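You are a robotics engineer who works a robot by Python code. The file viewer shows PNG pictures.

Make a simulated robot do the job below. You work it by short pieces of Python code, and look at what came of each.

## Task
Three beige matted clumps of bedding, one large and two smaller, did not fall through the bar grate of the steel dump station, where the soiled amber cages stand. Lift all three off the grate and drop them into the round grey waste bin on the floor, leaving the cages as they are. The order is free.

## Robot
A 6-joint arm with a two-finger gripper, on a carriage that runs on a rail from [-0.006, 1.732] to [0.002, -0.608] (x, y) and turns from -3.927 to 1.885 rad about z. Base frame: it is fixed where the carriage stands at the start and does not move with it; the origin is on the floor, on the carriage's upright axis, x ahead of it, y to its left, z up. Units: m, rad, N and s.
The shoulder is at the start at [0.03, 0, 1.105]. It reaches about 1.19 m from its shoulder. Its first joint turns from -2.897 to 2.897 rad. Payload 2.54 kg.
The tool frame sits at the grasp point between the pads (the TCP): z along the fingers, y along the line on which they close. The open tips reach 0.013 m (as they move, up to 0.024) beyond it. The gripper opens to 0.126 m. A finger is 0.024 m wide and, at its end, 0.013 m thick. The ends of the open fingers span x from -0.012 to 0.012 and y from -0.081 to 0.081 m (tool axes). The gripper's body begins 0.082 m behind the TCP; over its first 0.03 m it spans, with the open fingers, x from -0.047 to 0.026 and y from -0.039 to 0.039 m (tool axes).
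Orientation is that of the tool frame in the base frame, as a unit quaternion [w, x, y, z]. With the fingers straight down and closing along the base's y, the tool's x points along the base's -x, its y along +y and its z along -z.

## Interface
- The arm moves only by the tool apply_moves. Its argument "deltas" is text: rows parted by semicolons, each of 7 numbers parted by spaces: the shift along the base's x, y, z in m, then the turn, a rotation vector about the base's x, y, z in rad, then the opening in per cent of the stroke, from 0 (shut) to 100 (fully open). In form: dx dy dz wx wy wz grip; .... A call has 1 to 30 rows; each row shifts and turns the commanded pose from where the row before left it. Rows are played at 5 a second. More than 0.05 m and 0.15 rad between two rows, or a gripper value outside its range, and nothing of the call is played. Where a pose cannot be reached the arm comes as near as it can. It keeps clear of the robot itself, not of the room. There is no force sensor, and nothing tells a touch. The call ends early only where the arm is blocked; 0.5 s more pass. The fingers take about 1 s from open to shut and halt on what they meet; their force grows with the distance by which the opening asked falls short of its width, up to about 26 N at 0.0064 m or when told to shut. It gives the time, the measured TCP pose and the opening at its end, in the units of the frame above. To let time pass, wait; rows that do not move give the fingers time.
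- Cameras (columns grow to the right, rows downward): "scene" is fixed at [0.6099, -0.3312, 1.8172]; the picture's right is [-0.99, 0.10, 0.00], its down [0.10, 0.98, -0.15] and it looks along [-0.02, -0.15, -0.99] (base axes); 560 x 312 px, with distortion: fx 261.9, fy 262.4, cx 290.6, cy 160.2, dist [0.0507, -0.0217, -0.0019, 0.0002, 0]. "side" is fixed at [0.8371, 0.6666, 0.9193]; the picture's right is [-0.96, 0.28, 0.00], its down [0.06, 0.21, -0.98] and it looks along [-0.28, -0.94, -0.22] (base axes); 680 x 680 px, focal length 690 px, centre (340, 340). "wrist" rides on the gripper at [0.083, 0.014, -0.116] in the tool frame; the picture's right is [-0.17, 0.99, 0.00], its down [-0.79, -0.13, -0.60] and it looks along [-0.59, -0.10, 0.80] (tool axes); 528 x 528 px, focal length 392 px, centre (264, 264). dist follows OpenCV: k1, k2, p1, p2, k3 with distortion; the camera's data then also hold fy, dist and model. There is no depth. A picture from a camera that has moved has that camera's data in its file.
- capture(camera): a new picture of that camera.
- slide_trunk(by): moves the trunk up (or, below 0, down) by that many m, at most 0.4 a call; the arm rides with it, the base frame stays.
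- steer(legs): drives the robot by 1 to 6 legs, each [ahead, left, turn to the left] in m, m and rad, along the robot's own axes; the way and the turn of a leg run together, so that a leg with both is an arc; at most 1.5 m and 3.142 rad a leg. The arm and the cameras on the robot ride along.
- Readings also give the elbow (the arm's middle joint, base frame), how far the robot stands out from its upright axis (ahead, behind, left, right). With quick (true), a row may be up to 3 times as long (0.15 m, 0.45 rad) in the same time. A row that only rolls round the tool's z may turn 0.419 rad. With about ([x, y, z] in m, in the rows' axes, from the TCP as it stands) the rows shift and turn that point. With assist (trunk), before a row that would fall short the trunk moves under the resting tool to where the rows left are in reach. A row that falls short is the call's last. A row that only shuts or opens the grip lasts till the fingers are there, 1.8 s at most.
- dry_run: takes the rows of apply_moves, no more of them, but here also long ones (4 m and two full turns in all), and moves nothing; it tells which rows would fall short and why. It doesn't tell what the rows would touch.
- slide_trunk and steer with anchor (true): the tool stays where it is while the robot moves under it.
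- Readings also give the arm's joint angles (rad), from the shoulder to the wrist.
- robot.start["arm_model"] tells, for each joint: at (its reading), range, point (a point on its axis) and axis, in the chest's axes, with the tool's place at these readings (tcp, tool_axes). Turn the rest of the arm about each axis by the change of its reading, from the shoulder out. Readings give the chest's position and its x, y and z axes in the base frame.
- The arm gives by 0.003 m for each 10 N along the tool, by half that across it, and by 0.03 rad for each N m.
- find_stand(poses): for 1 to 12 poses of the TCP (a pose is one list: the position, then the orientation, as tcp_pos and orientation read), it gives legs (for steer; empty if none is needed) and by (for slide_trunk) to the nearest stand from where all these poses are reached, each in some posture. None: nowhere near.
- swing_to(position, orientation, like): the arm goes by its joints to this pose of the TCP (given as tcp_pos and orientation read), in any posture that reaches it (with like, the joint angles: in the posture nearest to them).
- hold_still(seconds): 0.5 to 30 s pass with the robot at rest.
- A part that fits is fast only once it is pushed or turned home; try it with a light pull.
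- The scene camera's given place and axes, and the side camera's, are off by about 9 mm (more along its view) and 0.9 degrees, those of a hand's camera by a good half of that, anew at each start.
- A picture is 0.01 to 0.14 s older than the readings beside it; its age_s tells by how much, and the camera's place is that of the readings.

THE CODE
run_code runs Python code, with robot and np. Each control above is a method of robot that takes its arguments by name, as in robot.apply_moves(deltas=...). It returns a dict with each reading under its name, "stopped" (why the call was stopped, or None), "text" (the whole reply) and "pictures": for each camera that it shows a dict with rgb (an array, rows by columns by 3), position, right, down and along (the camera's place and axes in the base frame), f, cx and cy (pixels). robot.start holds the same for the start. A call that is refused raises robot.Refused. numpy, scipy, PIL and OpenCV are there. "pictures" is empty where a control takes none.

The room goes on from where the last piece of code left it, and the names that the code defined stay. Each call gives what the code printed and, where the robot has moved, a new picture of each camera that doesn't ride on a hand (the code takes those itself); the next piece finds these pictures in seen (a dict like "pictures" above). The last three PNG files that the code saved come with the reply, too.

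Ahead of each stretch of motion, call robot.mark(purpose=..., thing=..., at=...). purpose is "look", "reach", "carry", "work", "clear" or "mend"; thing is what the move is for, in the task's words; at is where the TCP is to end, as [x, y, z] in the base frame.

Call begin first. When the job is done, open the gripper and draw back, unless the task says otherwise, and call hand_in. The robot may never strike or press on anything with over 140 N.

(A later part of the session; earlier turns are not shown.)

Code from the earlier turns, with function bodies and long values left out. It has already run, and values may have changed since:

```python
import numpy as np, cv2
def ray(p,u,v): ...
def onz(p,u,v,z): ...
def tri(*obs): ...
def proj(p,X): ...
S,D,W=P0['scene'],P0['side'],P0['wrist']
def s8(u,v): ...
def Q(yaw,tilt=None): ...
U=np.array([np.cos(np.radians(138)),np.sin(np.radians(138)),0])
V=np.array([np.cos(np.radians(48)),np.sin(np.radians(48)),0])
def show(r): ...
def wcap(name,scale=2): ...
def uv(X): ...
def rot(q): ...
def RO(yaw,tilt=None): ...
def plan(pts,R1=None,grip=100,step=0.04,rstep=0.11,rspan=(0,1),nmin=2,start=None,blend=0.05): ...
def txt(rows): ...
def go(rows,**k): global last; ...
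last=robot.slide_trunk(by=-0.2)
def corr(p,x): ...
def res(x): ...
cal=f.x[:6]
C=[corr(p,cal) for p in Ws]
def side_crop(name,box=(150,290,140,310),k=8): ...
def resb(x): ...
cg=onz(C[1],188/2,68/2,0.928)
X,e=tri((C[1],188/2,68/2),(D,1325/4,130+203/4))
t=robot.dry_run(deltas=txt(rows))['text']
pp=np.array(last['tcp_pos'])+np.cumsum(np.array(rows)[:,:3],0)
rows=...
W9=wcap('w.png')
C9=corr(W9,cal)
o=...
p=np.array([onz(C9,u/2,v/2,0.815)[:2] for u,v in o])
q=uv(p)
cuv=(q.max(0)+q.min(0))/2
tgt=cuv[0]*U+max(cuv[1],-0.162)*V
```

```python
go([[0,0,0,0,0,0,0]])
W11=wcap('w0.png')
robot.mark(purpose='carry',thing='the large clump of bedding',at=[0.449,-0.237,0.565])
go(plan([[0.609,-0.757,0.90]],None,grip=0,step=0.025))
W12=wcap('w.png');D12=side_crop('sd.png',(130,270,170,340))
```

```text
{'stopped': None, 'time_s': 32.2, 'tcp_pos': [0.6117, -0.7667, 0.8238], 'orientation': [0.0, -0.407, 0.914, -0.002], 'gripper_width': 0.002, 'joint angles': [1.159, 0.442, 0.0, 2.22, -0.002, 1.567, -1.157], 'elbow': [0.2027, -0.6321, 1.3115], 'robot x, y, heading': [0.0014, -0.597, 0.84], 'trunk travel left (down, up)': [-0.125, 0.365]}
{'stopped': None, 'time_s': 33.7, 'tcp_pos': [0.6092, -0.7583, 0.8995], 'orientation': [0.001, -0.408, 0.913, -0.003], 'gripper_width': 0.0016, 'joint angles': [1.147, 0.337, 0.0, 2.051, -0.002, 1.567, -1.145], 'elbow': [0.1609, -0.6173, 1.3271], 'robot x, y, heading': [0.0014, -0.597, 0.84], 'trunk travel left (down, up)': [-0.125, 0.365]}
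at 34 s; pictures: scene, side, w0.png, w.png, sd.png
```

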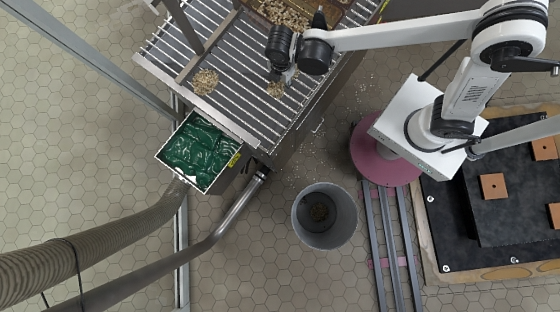

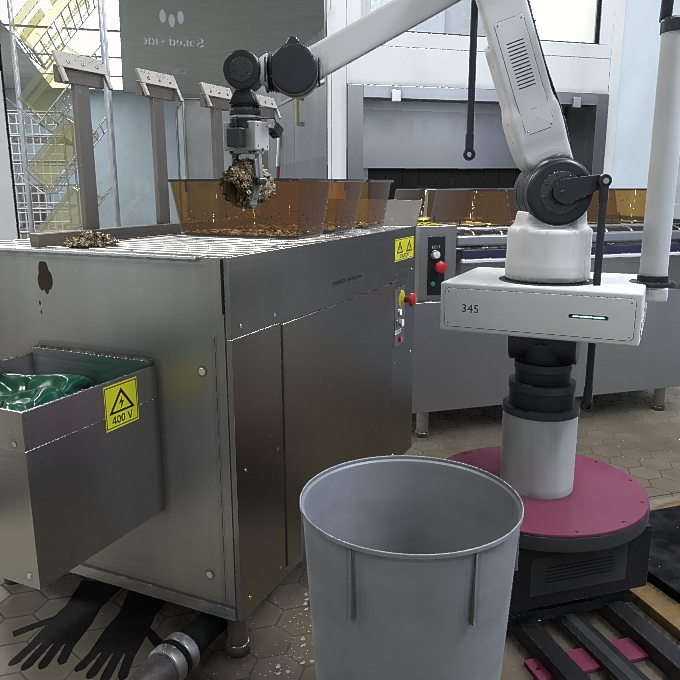

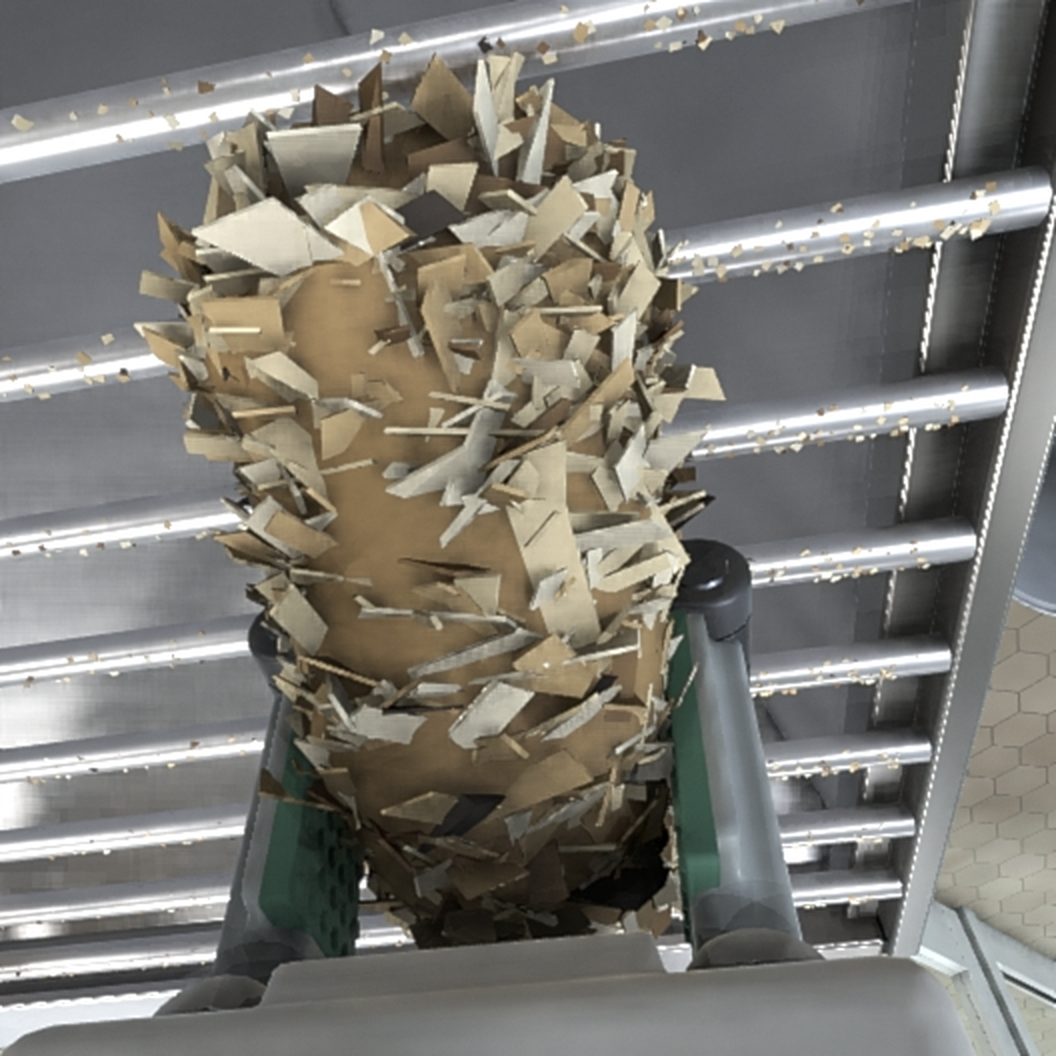

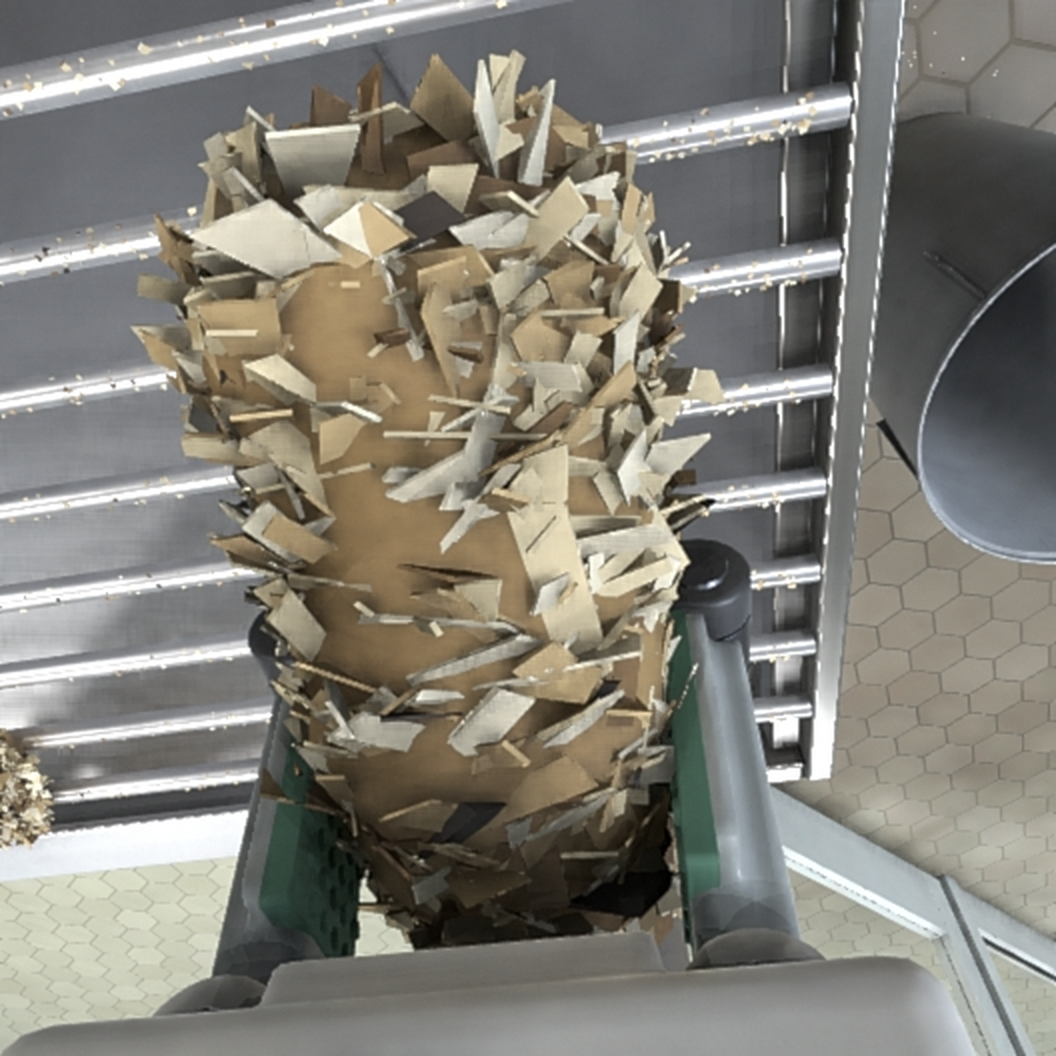

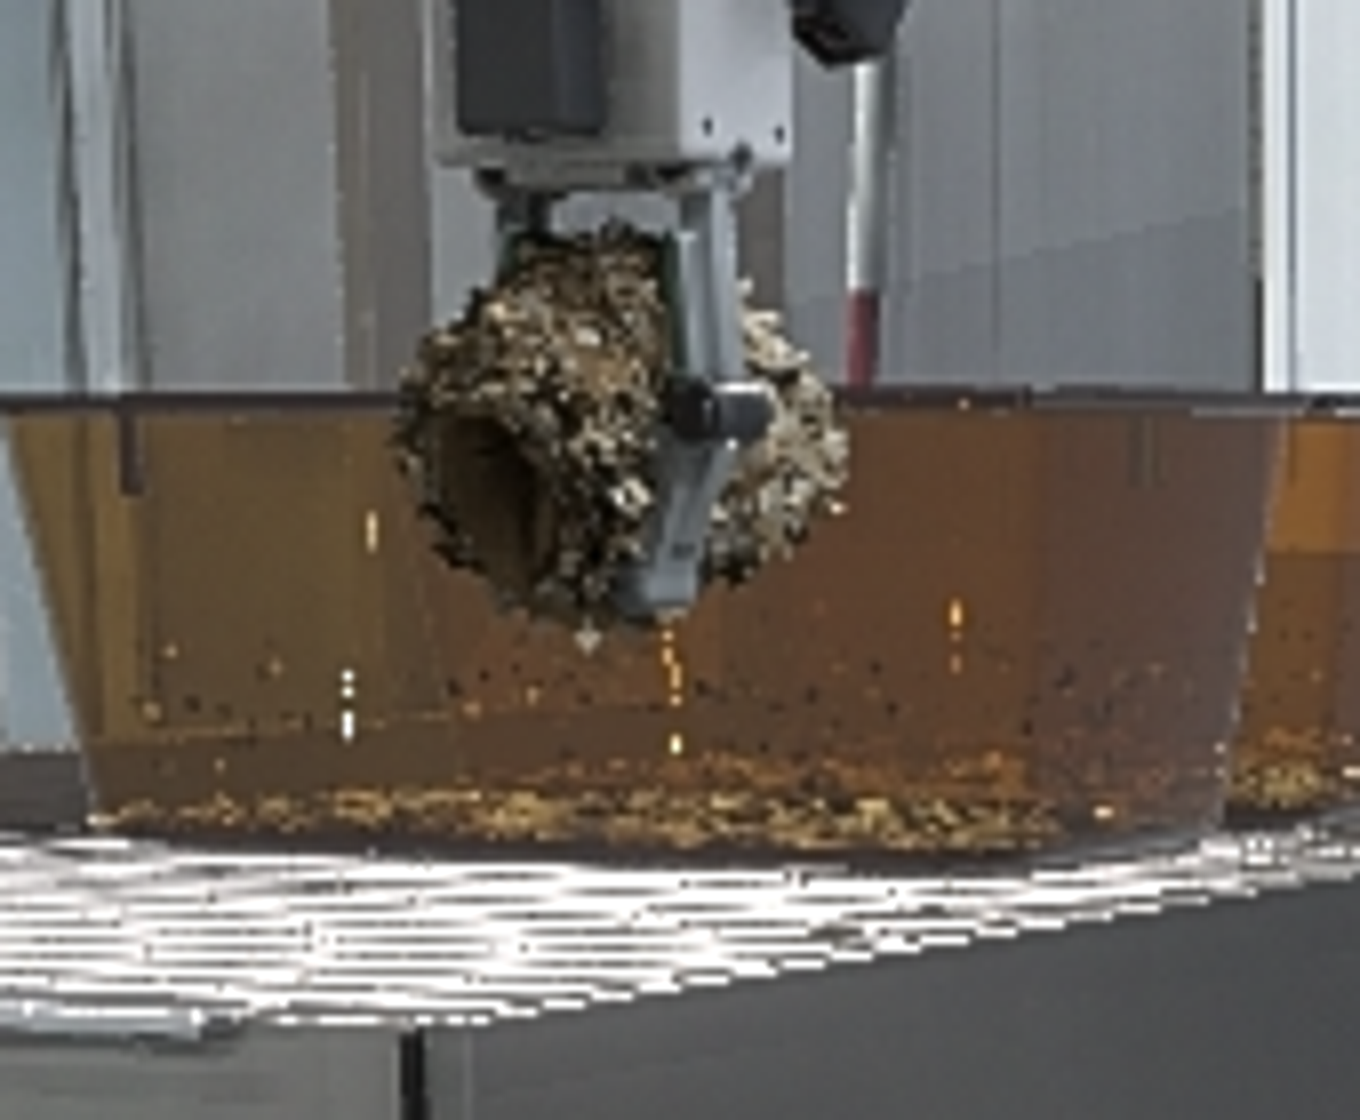

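```python
BIN=np.array([0.450,-0.238])
rows=plan([[0.52,-0.47,0.895],[BIN[0],BIN[1],0.70],[BIN[0],BIN[1],0.56]],None,grip=0,blend=0.12)
t=robot.dry_run(deltas=txt(rows))['text'];print(t,len(rows))
if t.startswith('every'):
    go(rows);W13=wcap('w0.png')
    if last['stopped'] is None and np.linalg.norm(np.array(last['tcp_pos'][:2])-BIN)<0.015:
        robot.mark(purpose='clear',thing='the large clump of bedding',at=[0.45,-0.238,0.56])
        go([[0,0,0,0,0,0,100]]);W14=wcap('w.png')
```

```text
every row is in reach 20
{'stopped': None, 'time_s': 38.1, 'tcp_pos': [0.4491, -0.2368, 0.5593], 'orientation': [-0.001, -0.407, 0.914, -0.001], 'gripper_width': 0.0016, 'joint angles': [0.176, 0.864, 0.0, 2.885, -0.002, 1.574, -0.175], 'elbow': [0.2903, -0.3626, 1.1965], 'robot x, y, heading': [0.0014, -0.597, 0.84], 'trunk travel left (down, up)': [-0.125, 0.365]}
{'stopped': None, 'time_s': 39.4, 'tcp_pos': [0.4491, -0.2369, 0.5591], 'orientation': [-0.001, -0.407, 0.914, -0.001], 'gripper_width': 0.1243, 'joint angles': [0.176, 0.864, 0.0, 2.885, -0.002, 1.574, -0.175], 'elbow': [0.2903, -0.3626, 1.1965], 'robot x, y, heading': [0.0014, -0.597, 0.84], 'trunk travel left (down, up)': [-0.125, 0.365]}
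at 40 s; pictures: scene, side, w0.png, w.png
```

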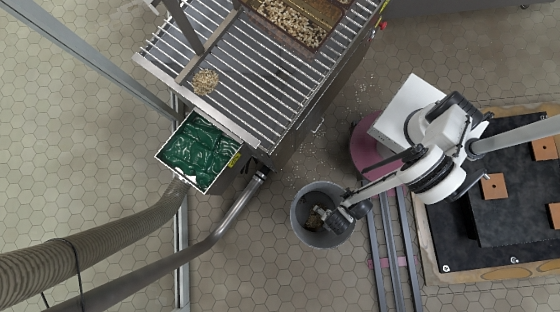

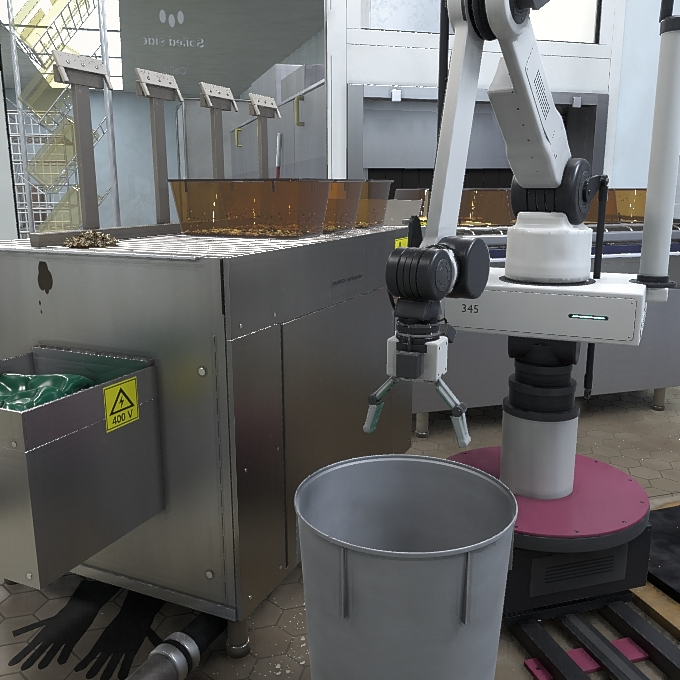

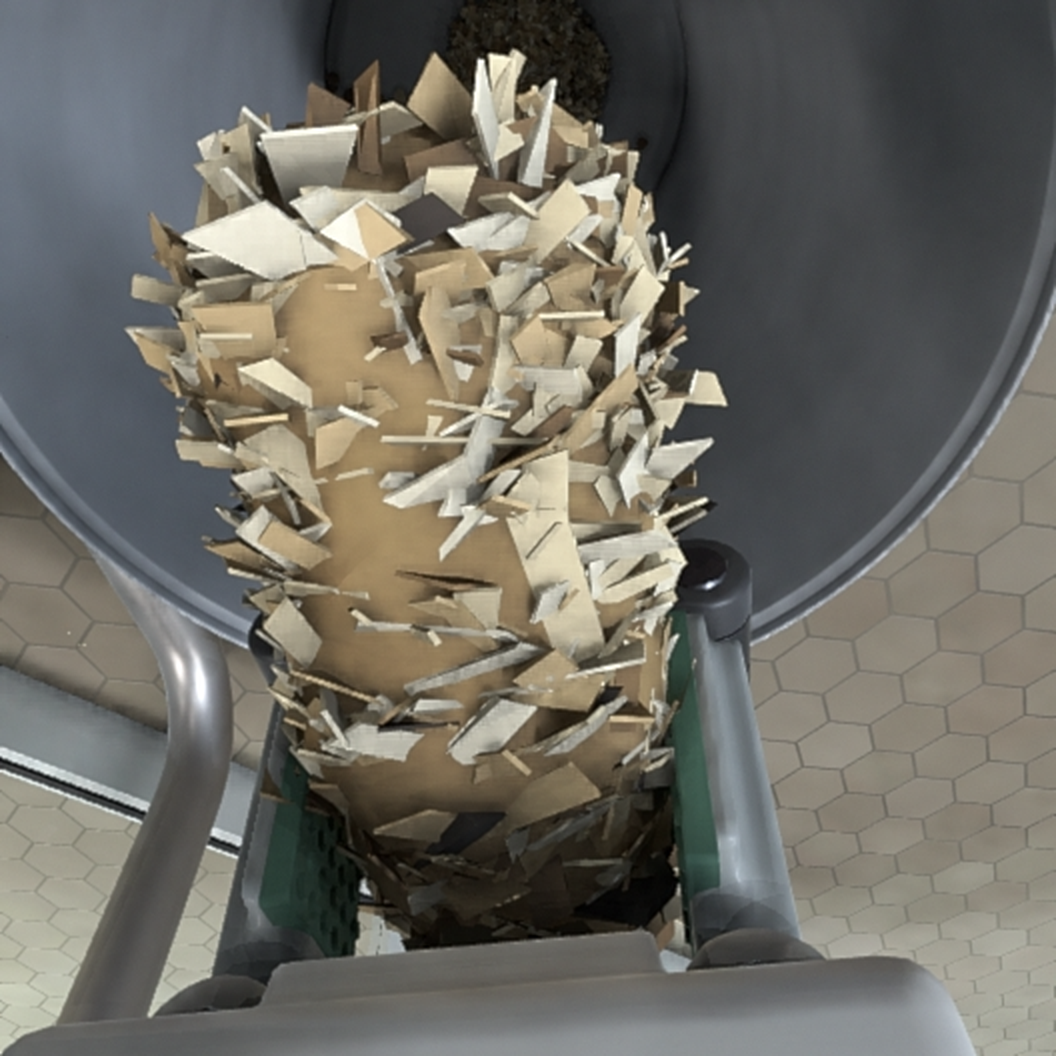

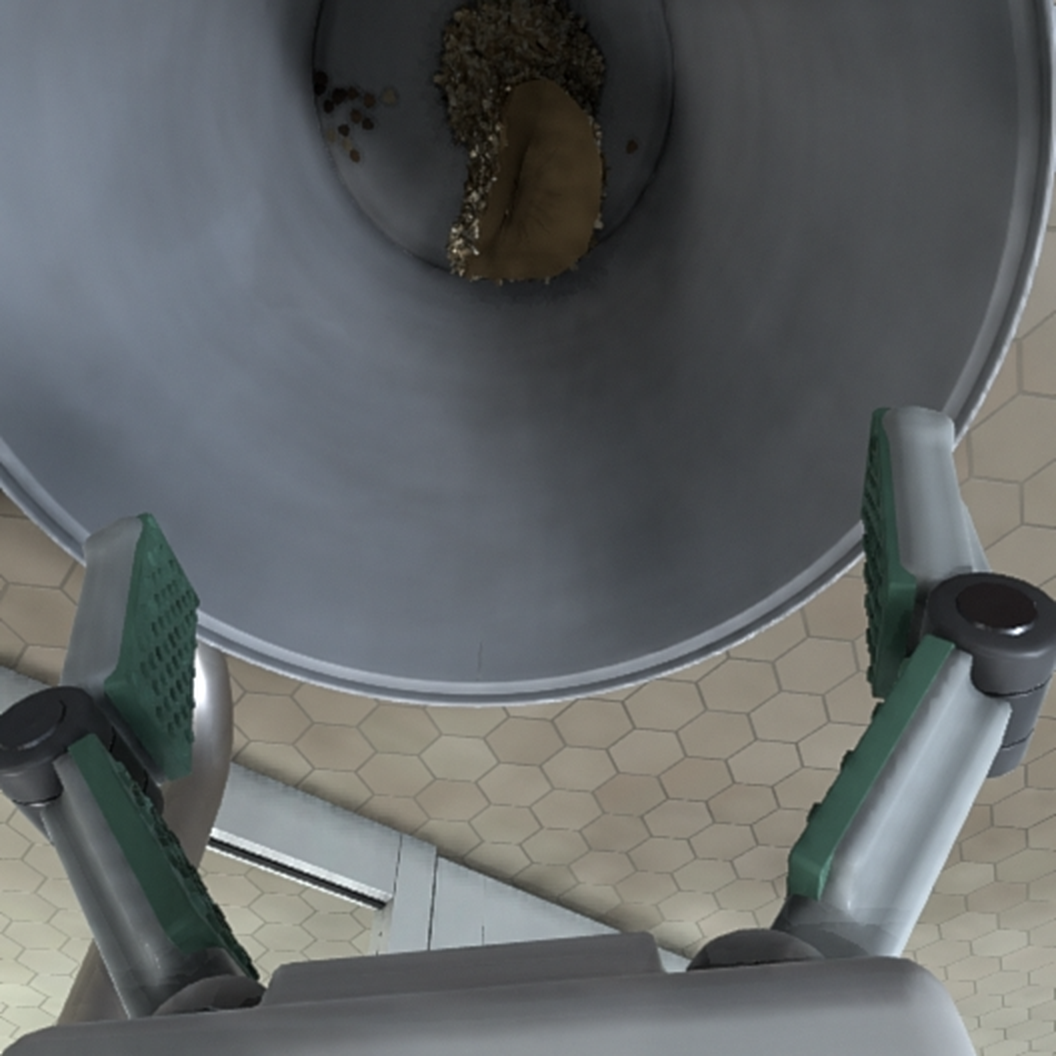

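```python
p=np.array([onz(C[2],u/2,v/2,0.812)[:2] for u,v in [(0,182),(30,205),(60,235),(90,275),(103,320),(100,365),(80,385),(45,392),(0,380)]]);print(uv(p).round(3))
G=-1.239*U-0.011*V;G[2]=0.826;print(G)
for tl in (8,12,15,20):
    Rg=RO(-42,np.cross([0,0,1],U)*np.radians(tl));ax=Rg.as_matrix()[:,2]
    pre=G-0.075*ax
    rows=plan([[0.49,-0.30,0.78],[0.64,-0.53,0.93],pre+[0,0,0.015]+0.04*U,pre],Rg,grip=100,blend=[0.12,0.1,0.03],step=0.047,rspan=(0.1,0.85))
    ext=[list((G-pre)/3)+[0,0,0,100]]*3
    print(tl,len(rows),robot.dry_run(deltas=txt(rows+ext))['text'])
pp=np.array(last['tcp_pos'])+np.cumsum(np.array(rows)[:,:3],0);print(np.c_[uv(pp),pp[:,2]].round(3))
```

```text
[[-1.206 -0.05 ]
 [-1.197 -0.039]
 [-1.19  -0.023]
 [-1.185 -0.003]
 [-1.19   0.02 ]
 [-1.203  0.043]
 [-1.219  0.052]
 [-1.24   0.053]
 [-1.26   0.043]]
[ 0.913396   -0.83722741  0.826     ]
8 22 every row is in reach
12 22 every row is in reach
15 22 every row is in reach
20 22 every row is in reach
[[-0.498  0.123  0.576]
 [-0.509  0.12   0.61 ]
 [-0.523  0.116  0.653]
 [-0.539  0.112  0.695]
 [-0.559  0.107  0.735]
 [-0.585  0.1    0.771]
 [-0.616  0.091  0.802]
 [-0.651  0.082  0.828]
 [-0.689  0.072  0.85 ]
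 [-0.728  0.062  0.872]
 [-0.766  0.052  0.893]
 [-0.807  0.042  0.909]
 [-0.85   0.034  0.92 ]
 [-0.894  0.026  0.925]
 [-0.939  0.02   0.924]
 [-0.983  0.014  0.922]
 [-1.028  0.008  0.919]
 [-1.072  0.002  0.917]
 [-1.117 -0.004  0.915]
 [-1.162 -0.009  0.911]
 [-1.196 -0.011  0.903]
 [-1.213 -0.011  0.896]]
at 42 s; pictures: scene, side
```

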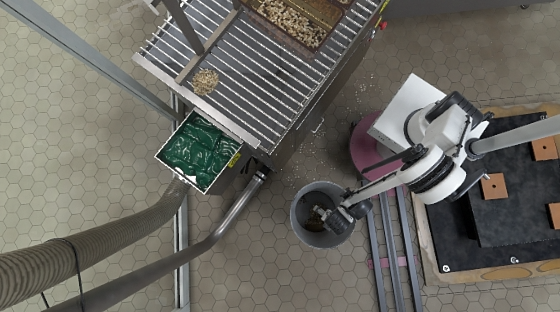

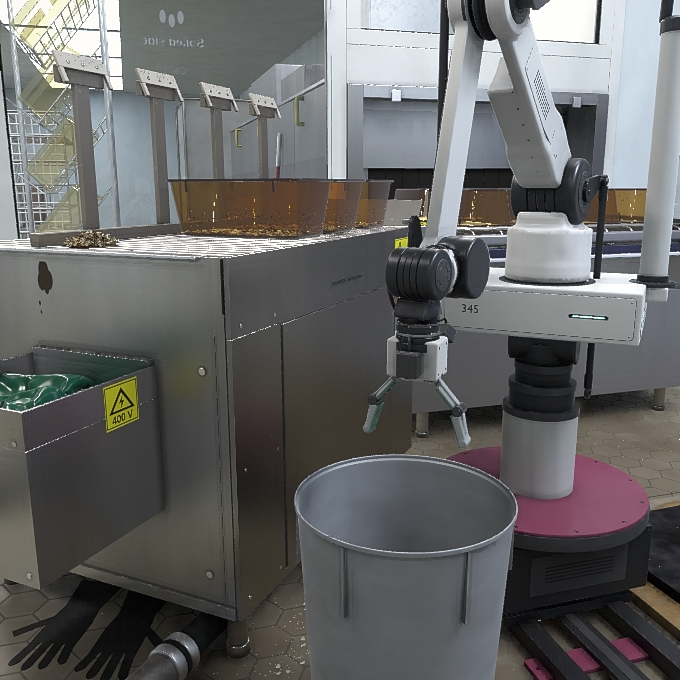

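```python
G=-1.236*U-0.008*V;G[2]=0.8255
Rg=RO(-42,np.cross([0,0,1],U)*np.radians(12));ax=Rg.as_matrix()[:,2]
pre=G-0.07*ax
robot.mark(purpose='reach',thing='the far small clump of bedding',at=[float(x) for x in G])
rows=plan([[0.49,-0.30,0.78],[0.64,-0.53,0.93],pre+[0,0,0.015]+0.04*U,pre],Rg,grip=100,blend=[0.12,0.1,0.03],step=0.045,rspan=(0.1,0.85))
t=robot.dry_run(deltas=txt(rows))['text'];print(t,len(rows),pre)
if t.startswith('every'):
    go(rows);W15=wcap('w.png');D15=side_crop('sd.png',(40,270,20,220),6)
```

```text
every row is in reach 23 [ 0.90235836 -0.82325218  0.89397033]
{'stopped': None, 'time_s': 47.4, 'tcp_pos': [0.9028, -0.824, 0.8948], 'orientation': [0.096, 0.356, 0.929, -0.038], 'gripper_width': 0.1243, 'joint angles': [1.094, 0.948, 0.0, 1.667, -0.096, 1.389, 0.487], 'elbow': [0.3724, -0.6638, 1.1627], 'robot x, y, heading': [0.0014, -0.597, 0.84], 'trunk travel left (down, up)': [-0.125, 0.365]}
at 47 s; pictures: scene, side, w.png, sd.png
```

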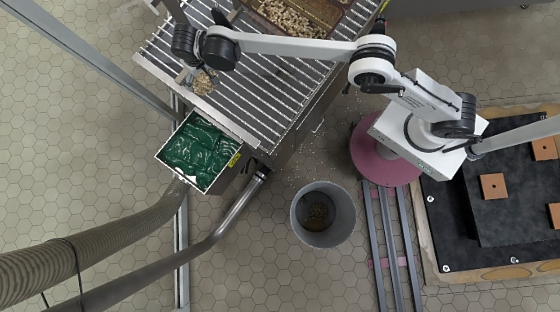

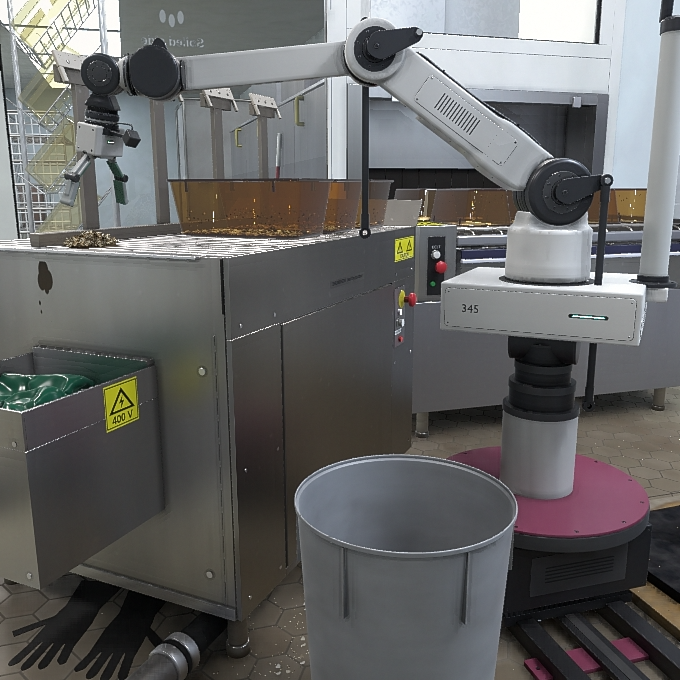

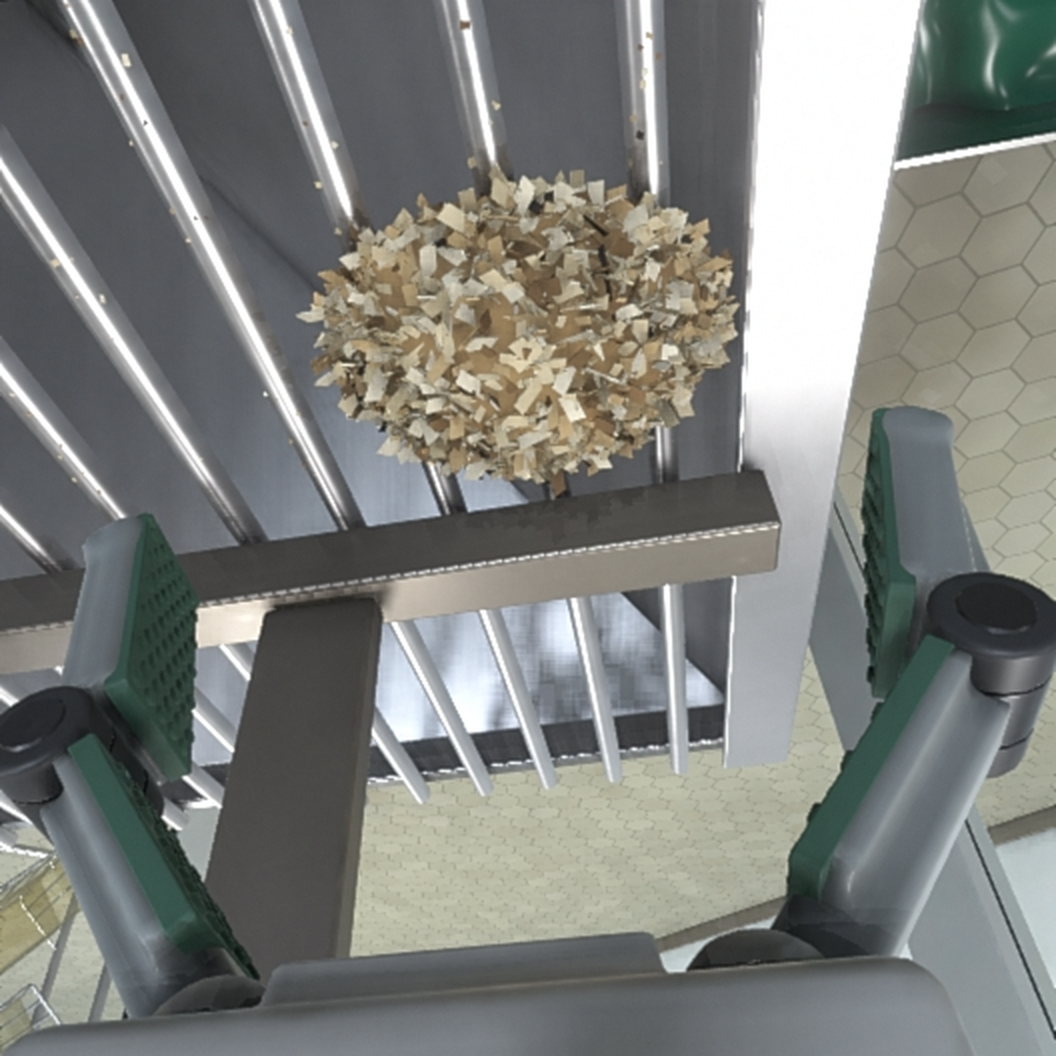

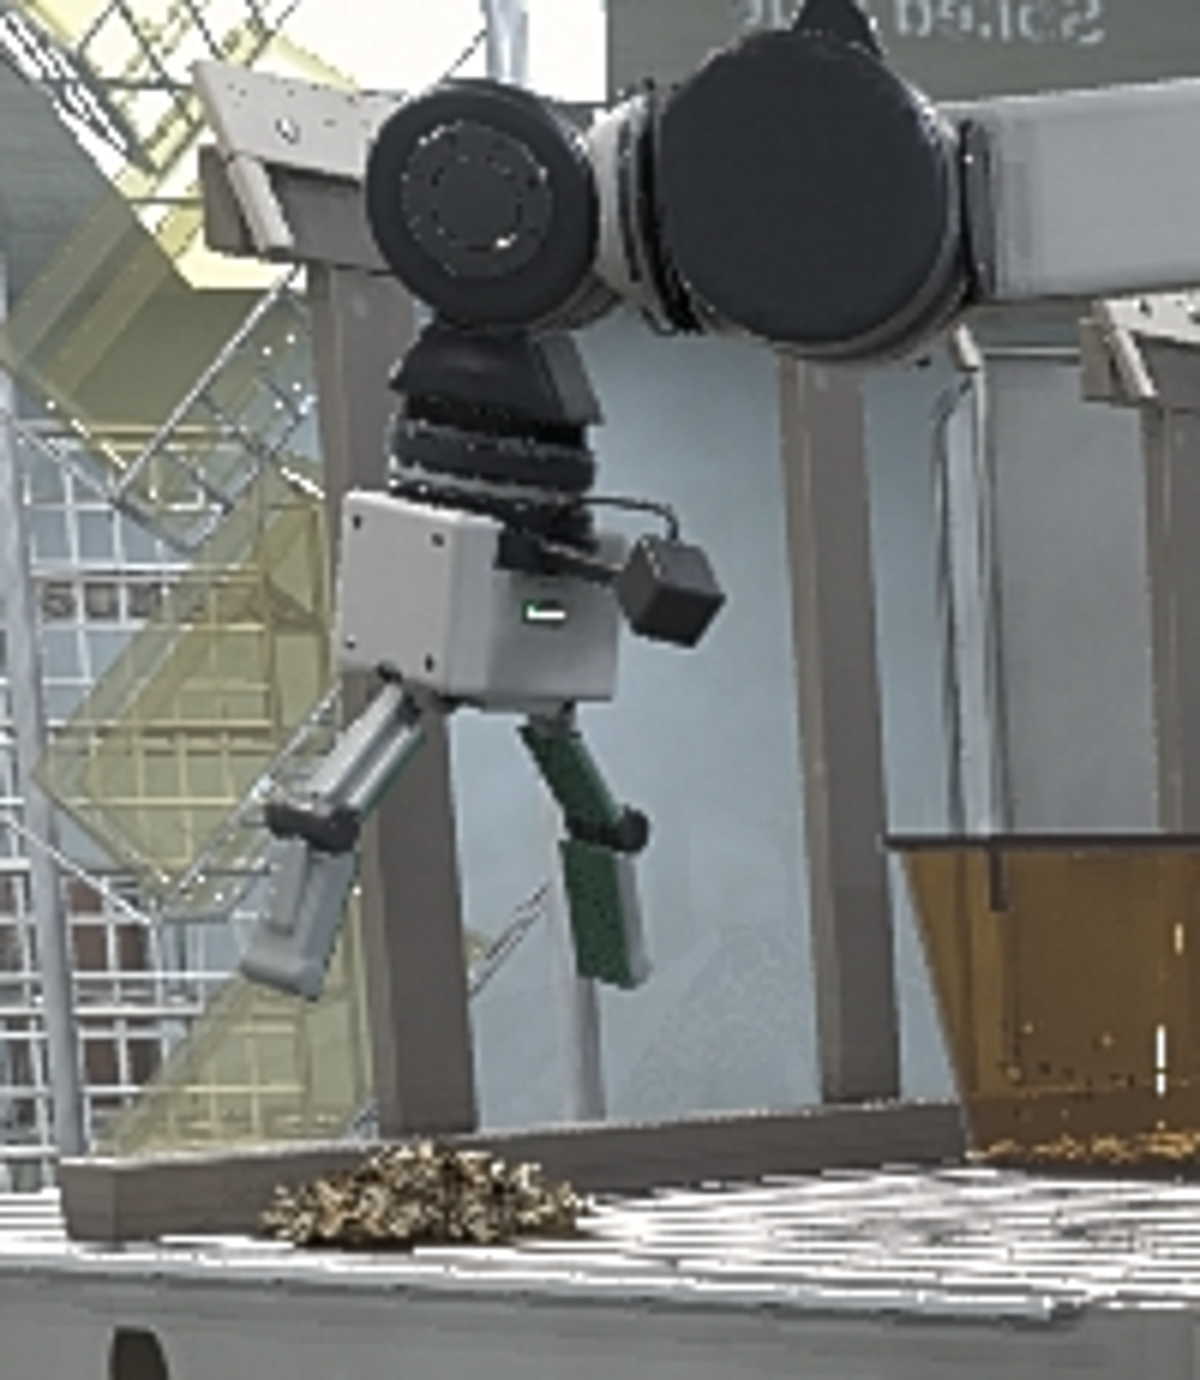

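```python
C15=corr(W15,cal)
o=[(305,316),(318,272),(355,232),(420,197),(495,170),(580,172),(650,195),(708,222),(732,260),(738,305),(725,362),(692,412),(610,465),(555,490),(470,478),(385,455),(345,415),(315,380)]
p=np.array([onz(C15,u/2,v/2,0.812)[:2] for u,v in o]);q=uv(p);cuv=(q.max(0)+q.min(0))/2
print(q.min(0),q.max(0),cuv,np.ptp(q,axis=0))
print('rail',uv(onz(C15,764/2,471/2,0.8)),uv(onz(C15,780/2,522/2,0.825)),'strip',uv(onz(C15,750/2,280/2,0.8)))
G=(cuv[0]+0.002)*U+cuv[1]*V;G[2]=0.8245;print(G)
if np.linalg.norm(cuv-[-1.236,-0.008])<0.012:
    robot.mark(purpose='reach',thing='the far small clump of bedding',at=[float(x) for x in G])
    go(plan([G],None,step=0.022));W16=wcap('w.png');D16=side_crop('sd.png',(140,270,20,180),8)
```

```text
[-1.29296332 -0.0608747 ] [-1.19080369  0.05258526] [-1.2418835  -0.00414472] [0.10215963 0.11345997]
rail [-1.31002081  0.06804488] [-1.30783083  0.06657289] strip [-1.23611583  0.05858052]
[ 0.91863965 -0.83272413  0.8245    ]
{'stopped': None, 'time_s': 48.8, 'tcp_pos': [0.9185, -0.8331, 0.8244], 'orientation': [0.097, 0.356, 0.929, -0.038], 'gripper_width': 0.1243, 'joint angles': [1.1, 1.038, 0.0, 1.758, -0.096, 1.388, 0.483], 'elbow': [0.3951, -0.6686, 1.1319], 'robot x, y, heading': [0.0014, -0.597, 0.84], 'trunk travel left (down, up)': [-0.125, 0.365]}
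at 49 s; pictures: scene, side, w.png, sd.png
```

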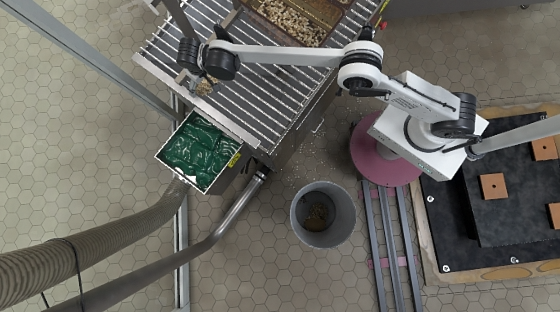

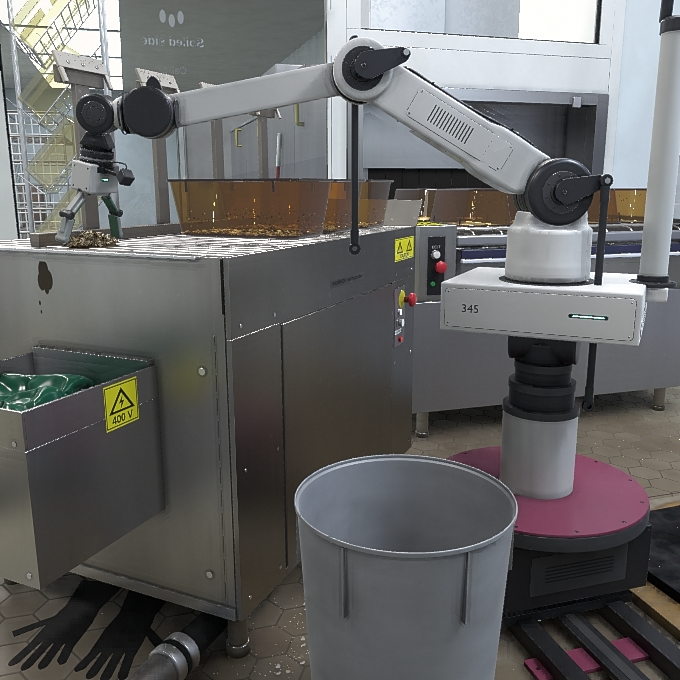

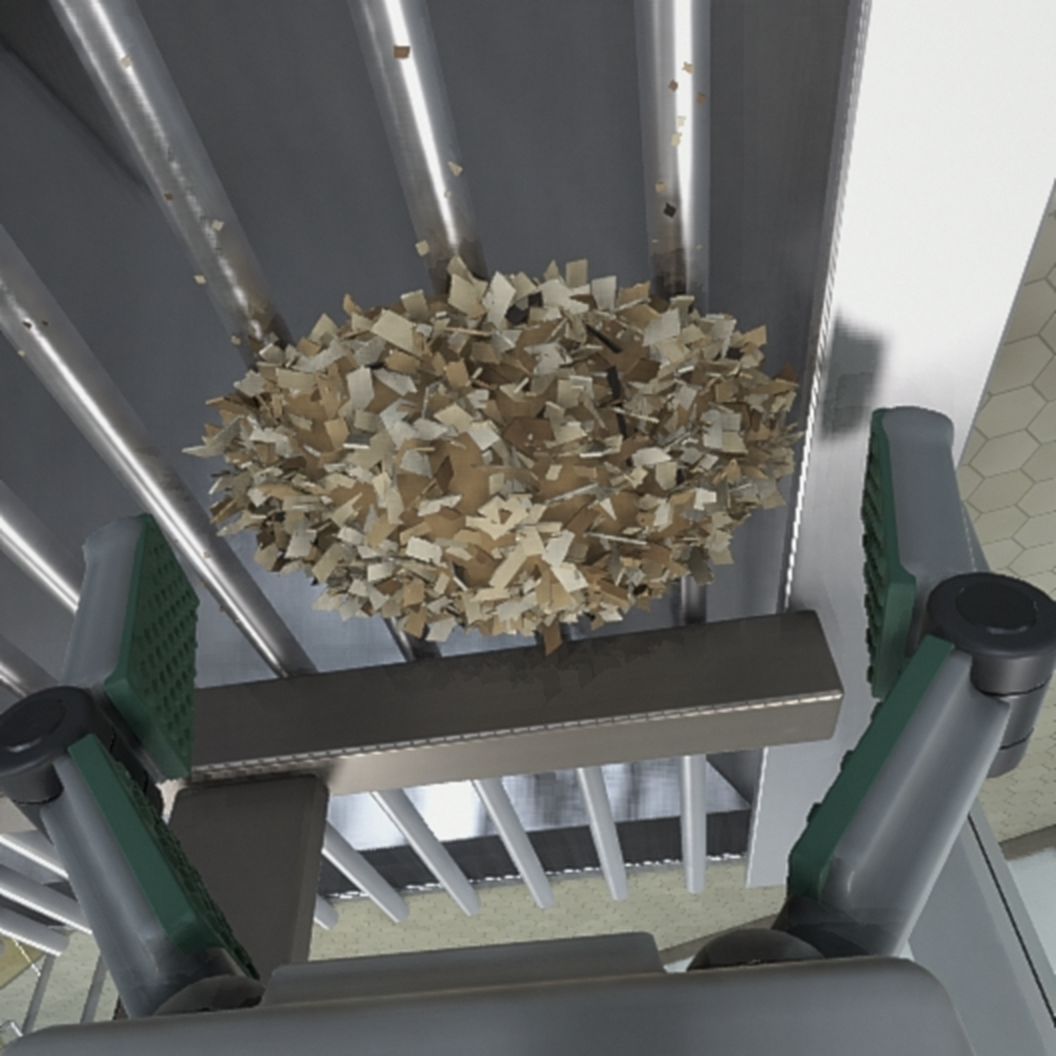

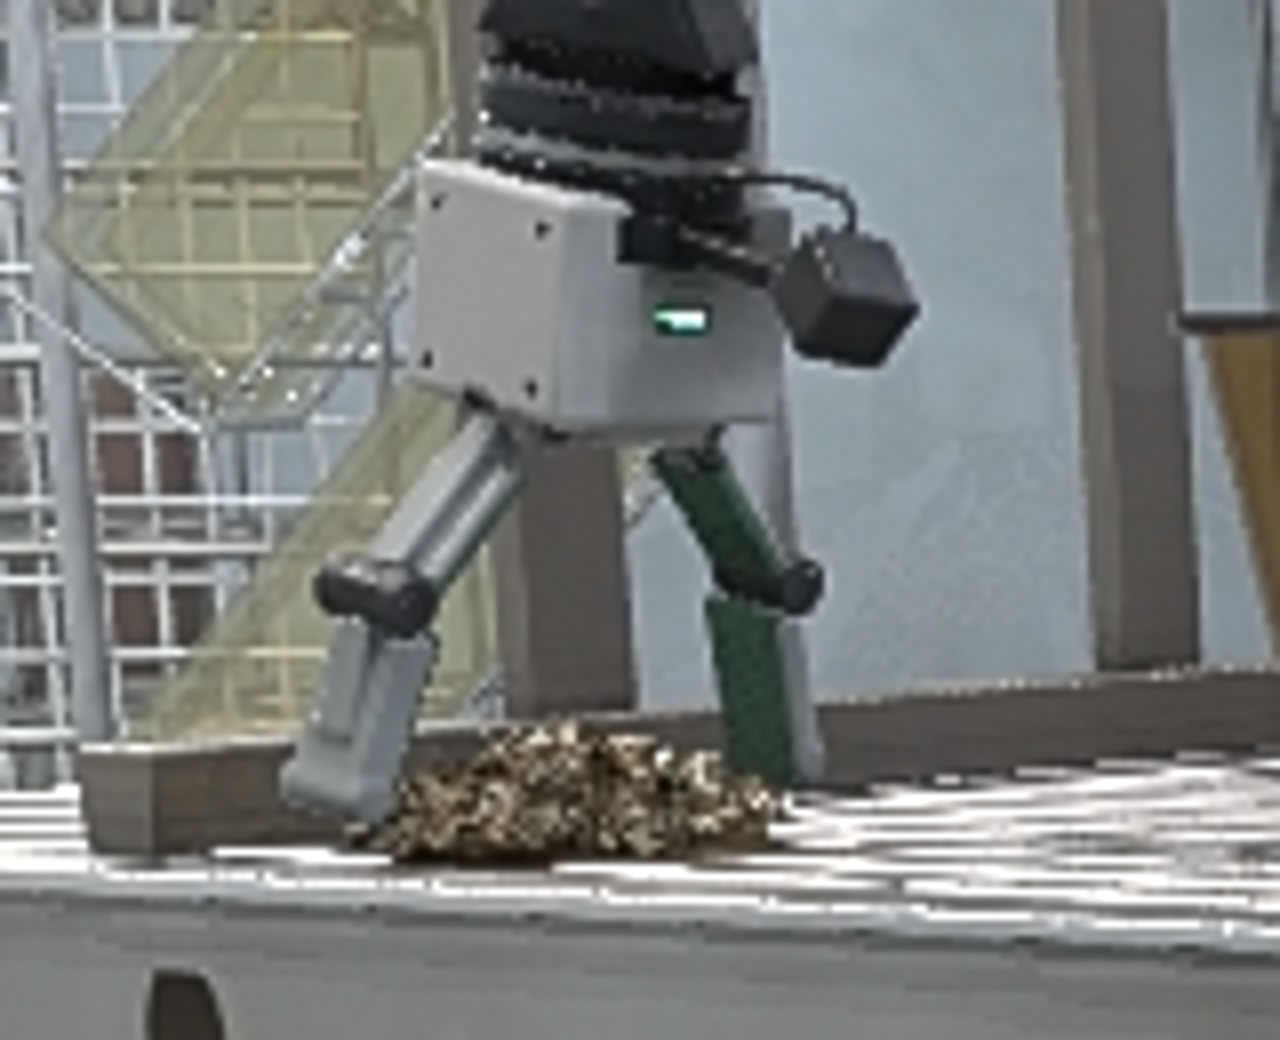

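```python
go([[0,0,0,0,0,0,0]])
W17=wcap('w0.png');D17=side_crop('sd0.png',(140,270,20,180),8)
```

```text
{'stopped': None, 'time_s': 53.9, 'tcp_pos': [0.9183, -0.8333, 0.8244], 'orientation': [0.097, 0.356, 0.929, -0.037], 'gripper_width': 0.0026, 'joint angles': [1.1, 1.038, 0.0, 1.758, -0.096, 1.388, 0.483], 'elbow': [0.3951, -0.6686, 1.1319], 'robot x, y, heading': [0.0014, -0.597, 0.84], 'trunk travel left (down, up)': [-0.125, 0.365]}
at 54 s; pictures: scene, side, w0.png, sd0.png
```

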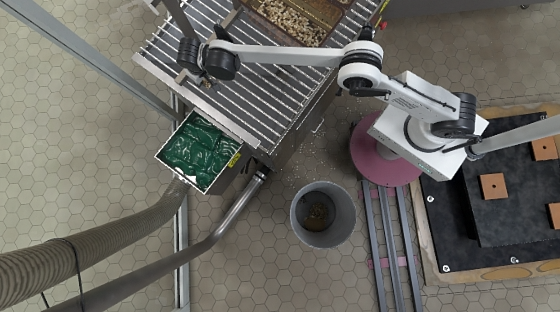

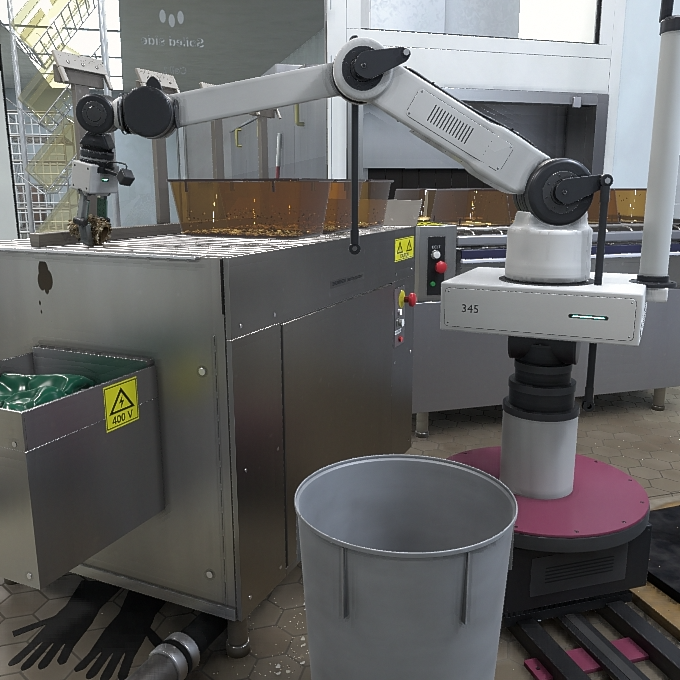

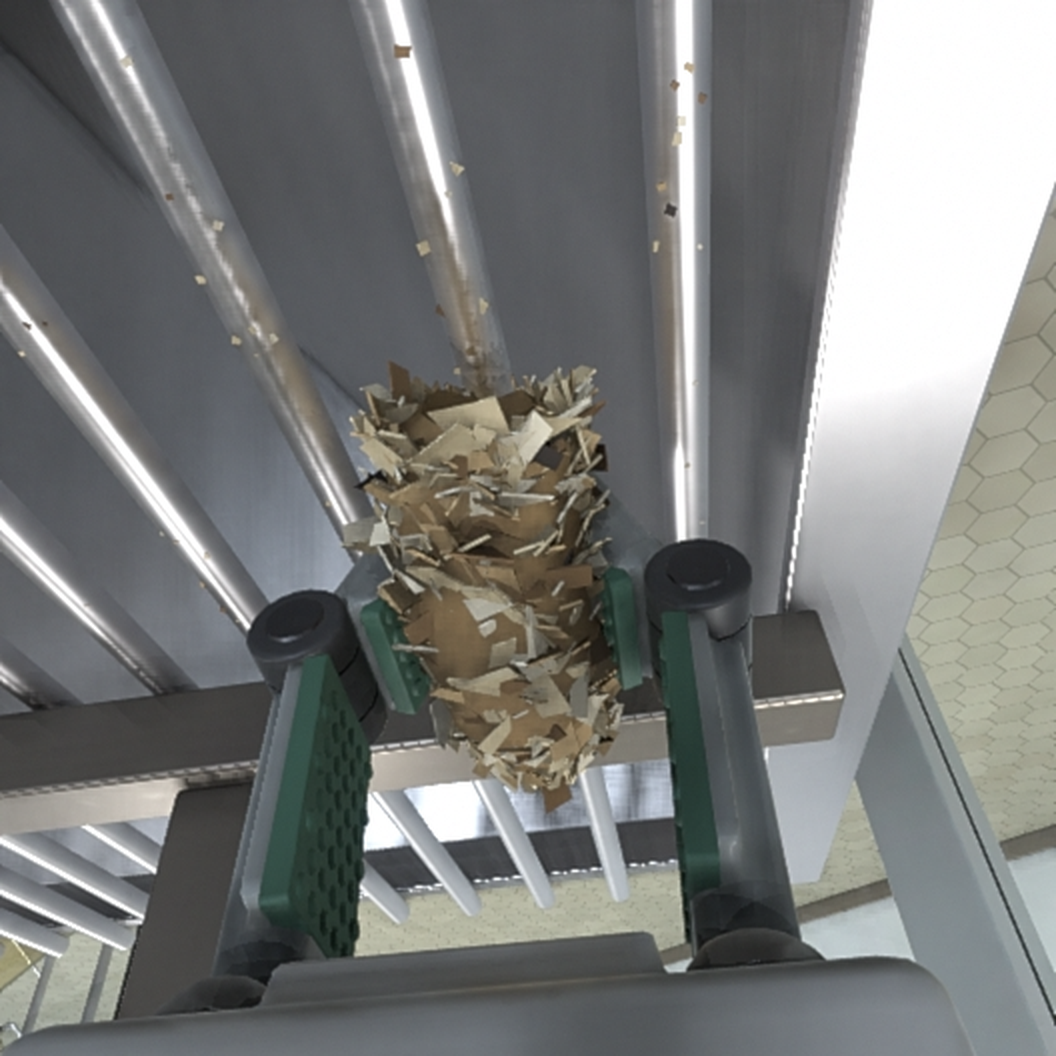

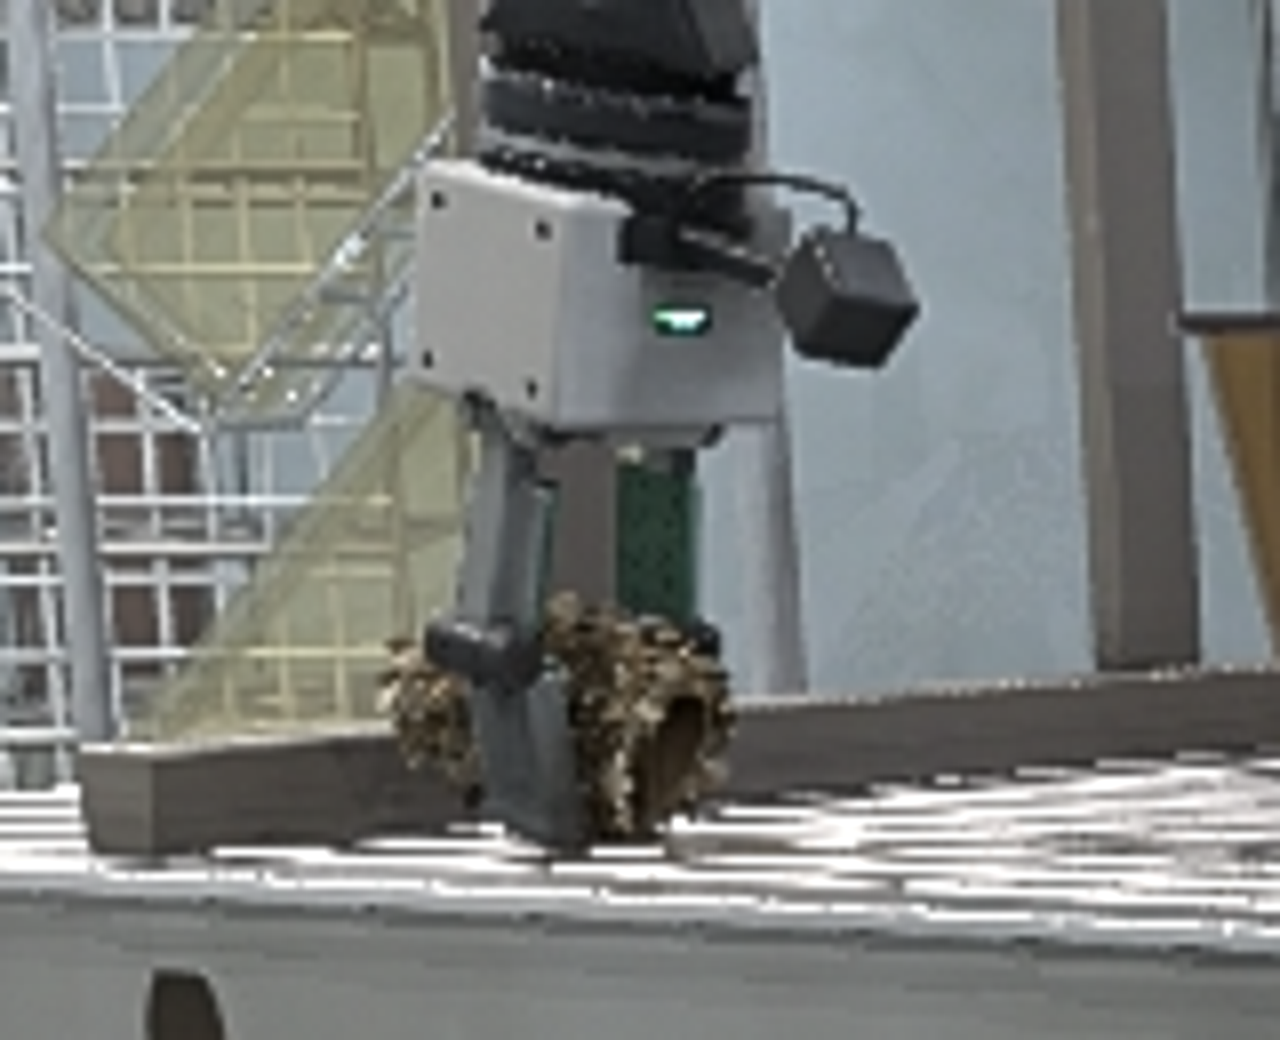

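```python
obs=[(seen['side'],u,v) for u,v in [(295,499),(517,503),(405,455),(405,555)]]
c_now=np.mean([onz(p,u,v,0.448)[:2] for p,u,v in obs[:2]],0);c_0=np.mean([onz(D,u,v,0.448)[:2] for u,v in [(300,500),(523,505)]],0);print(c_now-c_0)
BIN=np.array([0.457,-0.244])
robot.mark(purpose='carry',thing='the far small clump of bedding',at=[0.457,-0.244,0.56])
p0=np.array(last['tcp_pos'])
rows=plan([p0+0.025*U+[0,0,0.075],[0.57,-0.44,0.895],[BIN[0],BIN[1],0.70],[BIN[0],BIN[1],0.56]],RO(-42),grip=0,blend=[0.045,0.12,0.12],step=0.04,rspan=(0.25,0.8))
t=robot.dry_run(deltas=txt(rows))['text'];print(t,len(rows))
pp=p0+np.cumsum(np.array(rows)[:,:3],0);print(np.c_[uv(pp),pp[:,2]].round(3))
if t.startswith('every'):
    go(rows);W18=wcap('w.png')
```

```text
[ 0.0058796  -0.00700709]
every row is in reach 27
[[-1.235 -0.005  0.839]
 [-1.224 -0.005  0.868]
 [-1.197 -0.002  0.894]
 [-1.159  0.002  0.899]
 [-1.121  0.006  0.899]
 [-1.083  0.011  0.898]
 [-1.044  0.016  0.898]
 [-1.006  0.02   0.898]
 [-0.967  0.025  0.897]
 [-0.929  0.029  0.897]
 [-0.89   0.034  0.897]
 [-0.852  0.038  0.896]
 [-0.814  0.043  0.895]
 [-0.776  0.049  0.89 ]
 [-0.739  0.055  0.88 ]
 [-0.704  0.063  0.866]
 [-0.671  0.071  0.847]
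 [-0.641  0.08   0.825]
 [-0.613  0.089  0.8  ]
 [-0.585  0.098  0.774]
 [-0.559  0.106  0.747]
 [-0.537  0.113  0.716]
 [-0.52   0.119  0.681]
 [-0.509  0.122  0.645]
 [-0.504  0.124  0.606]
 [-0.503  0.124  0.575]
 [-0.503  0.124  0.56 ]]
{'stopped': None, 'time_s': 59.9, 'tcp_pos': [0.4568, -0.2445, 0.5606], 'orientation': [0.002, 0.358, 0.934, -0.001], 'gripper_width': 0.0026, 'joint angles': [0.192, 0.864, 0.0, 2.883, -0.005, 1.569, 1.381], 'elbow': [0.2935, -0.3668, 1.1943], 'robot x, y, heading': [0.0014, -0.597, 0.84], 'trunk travel left (down, up)': [-0.125, 0.365]}
at 60 s; pictures: scene, side, w.png
```

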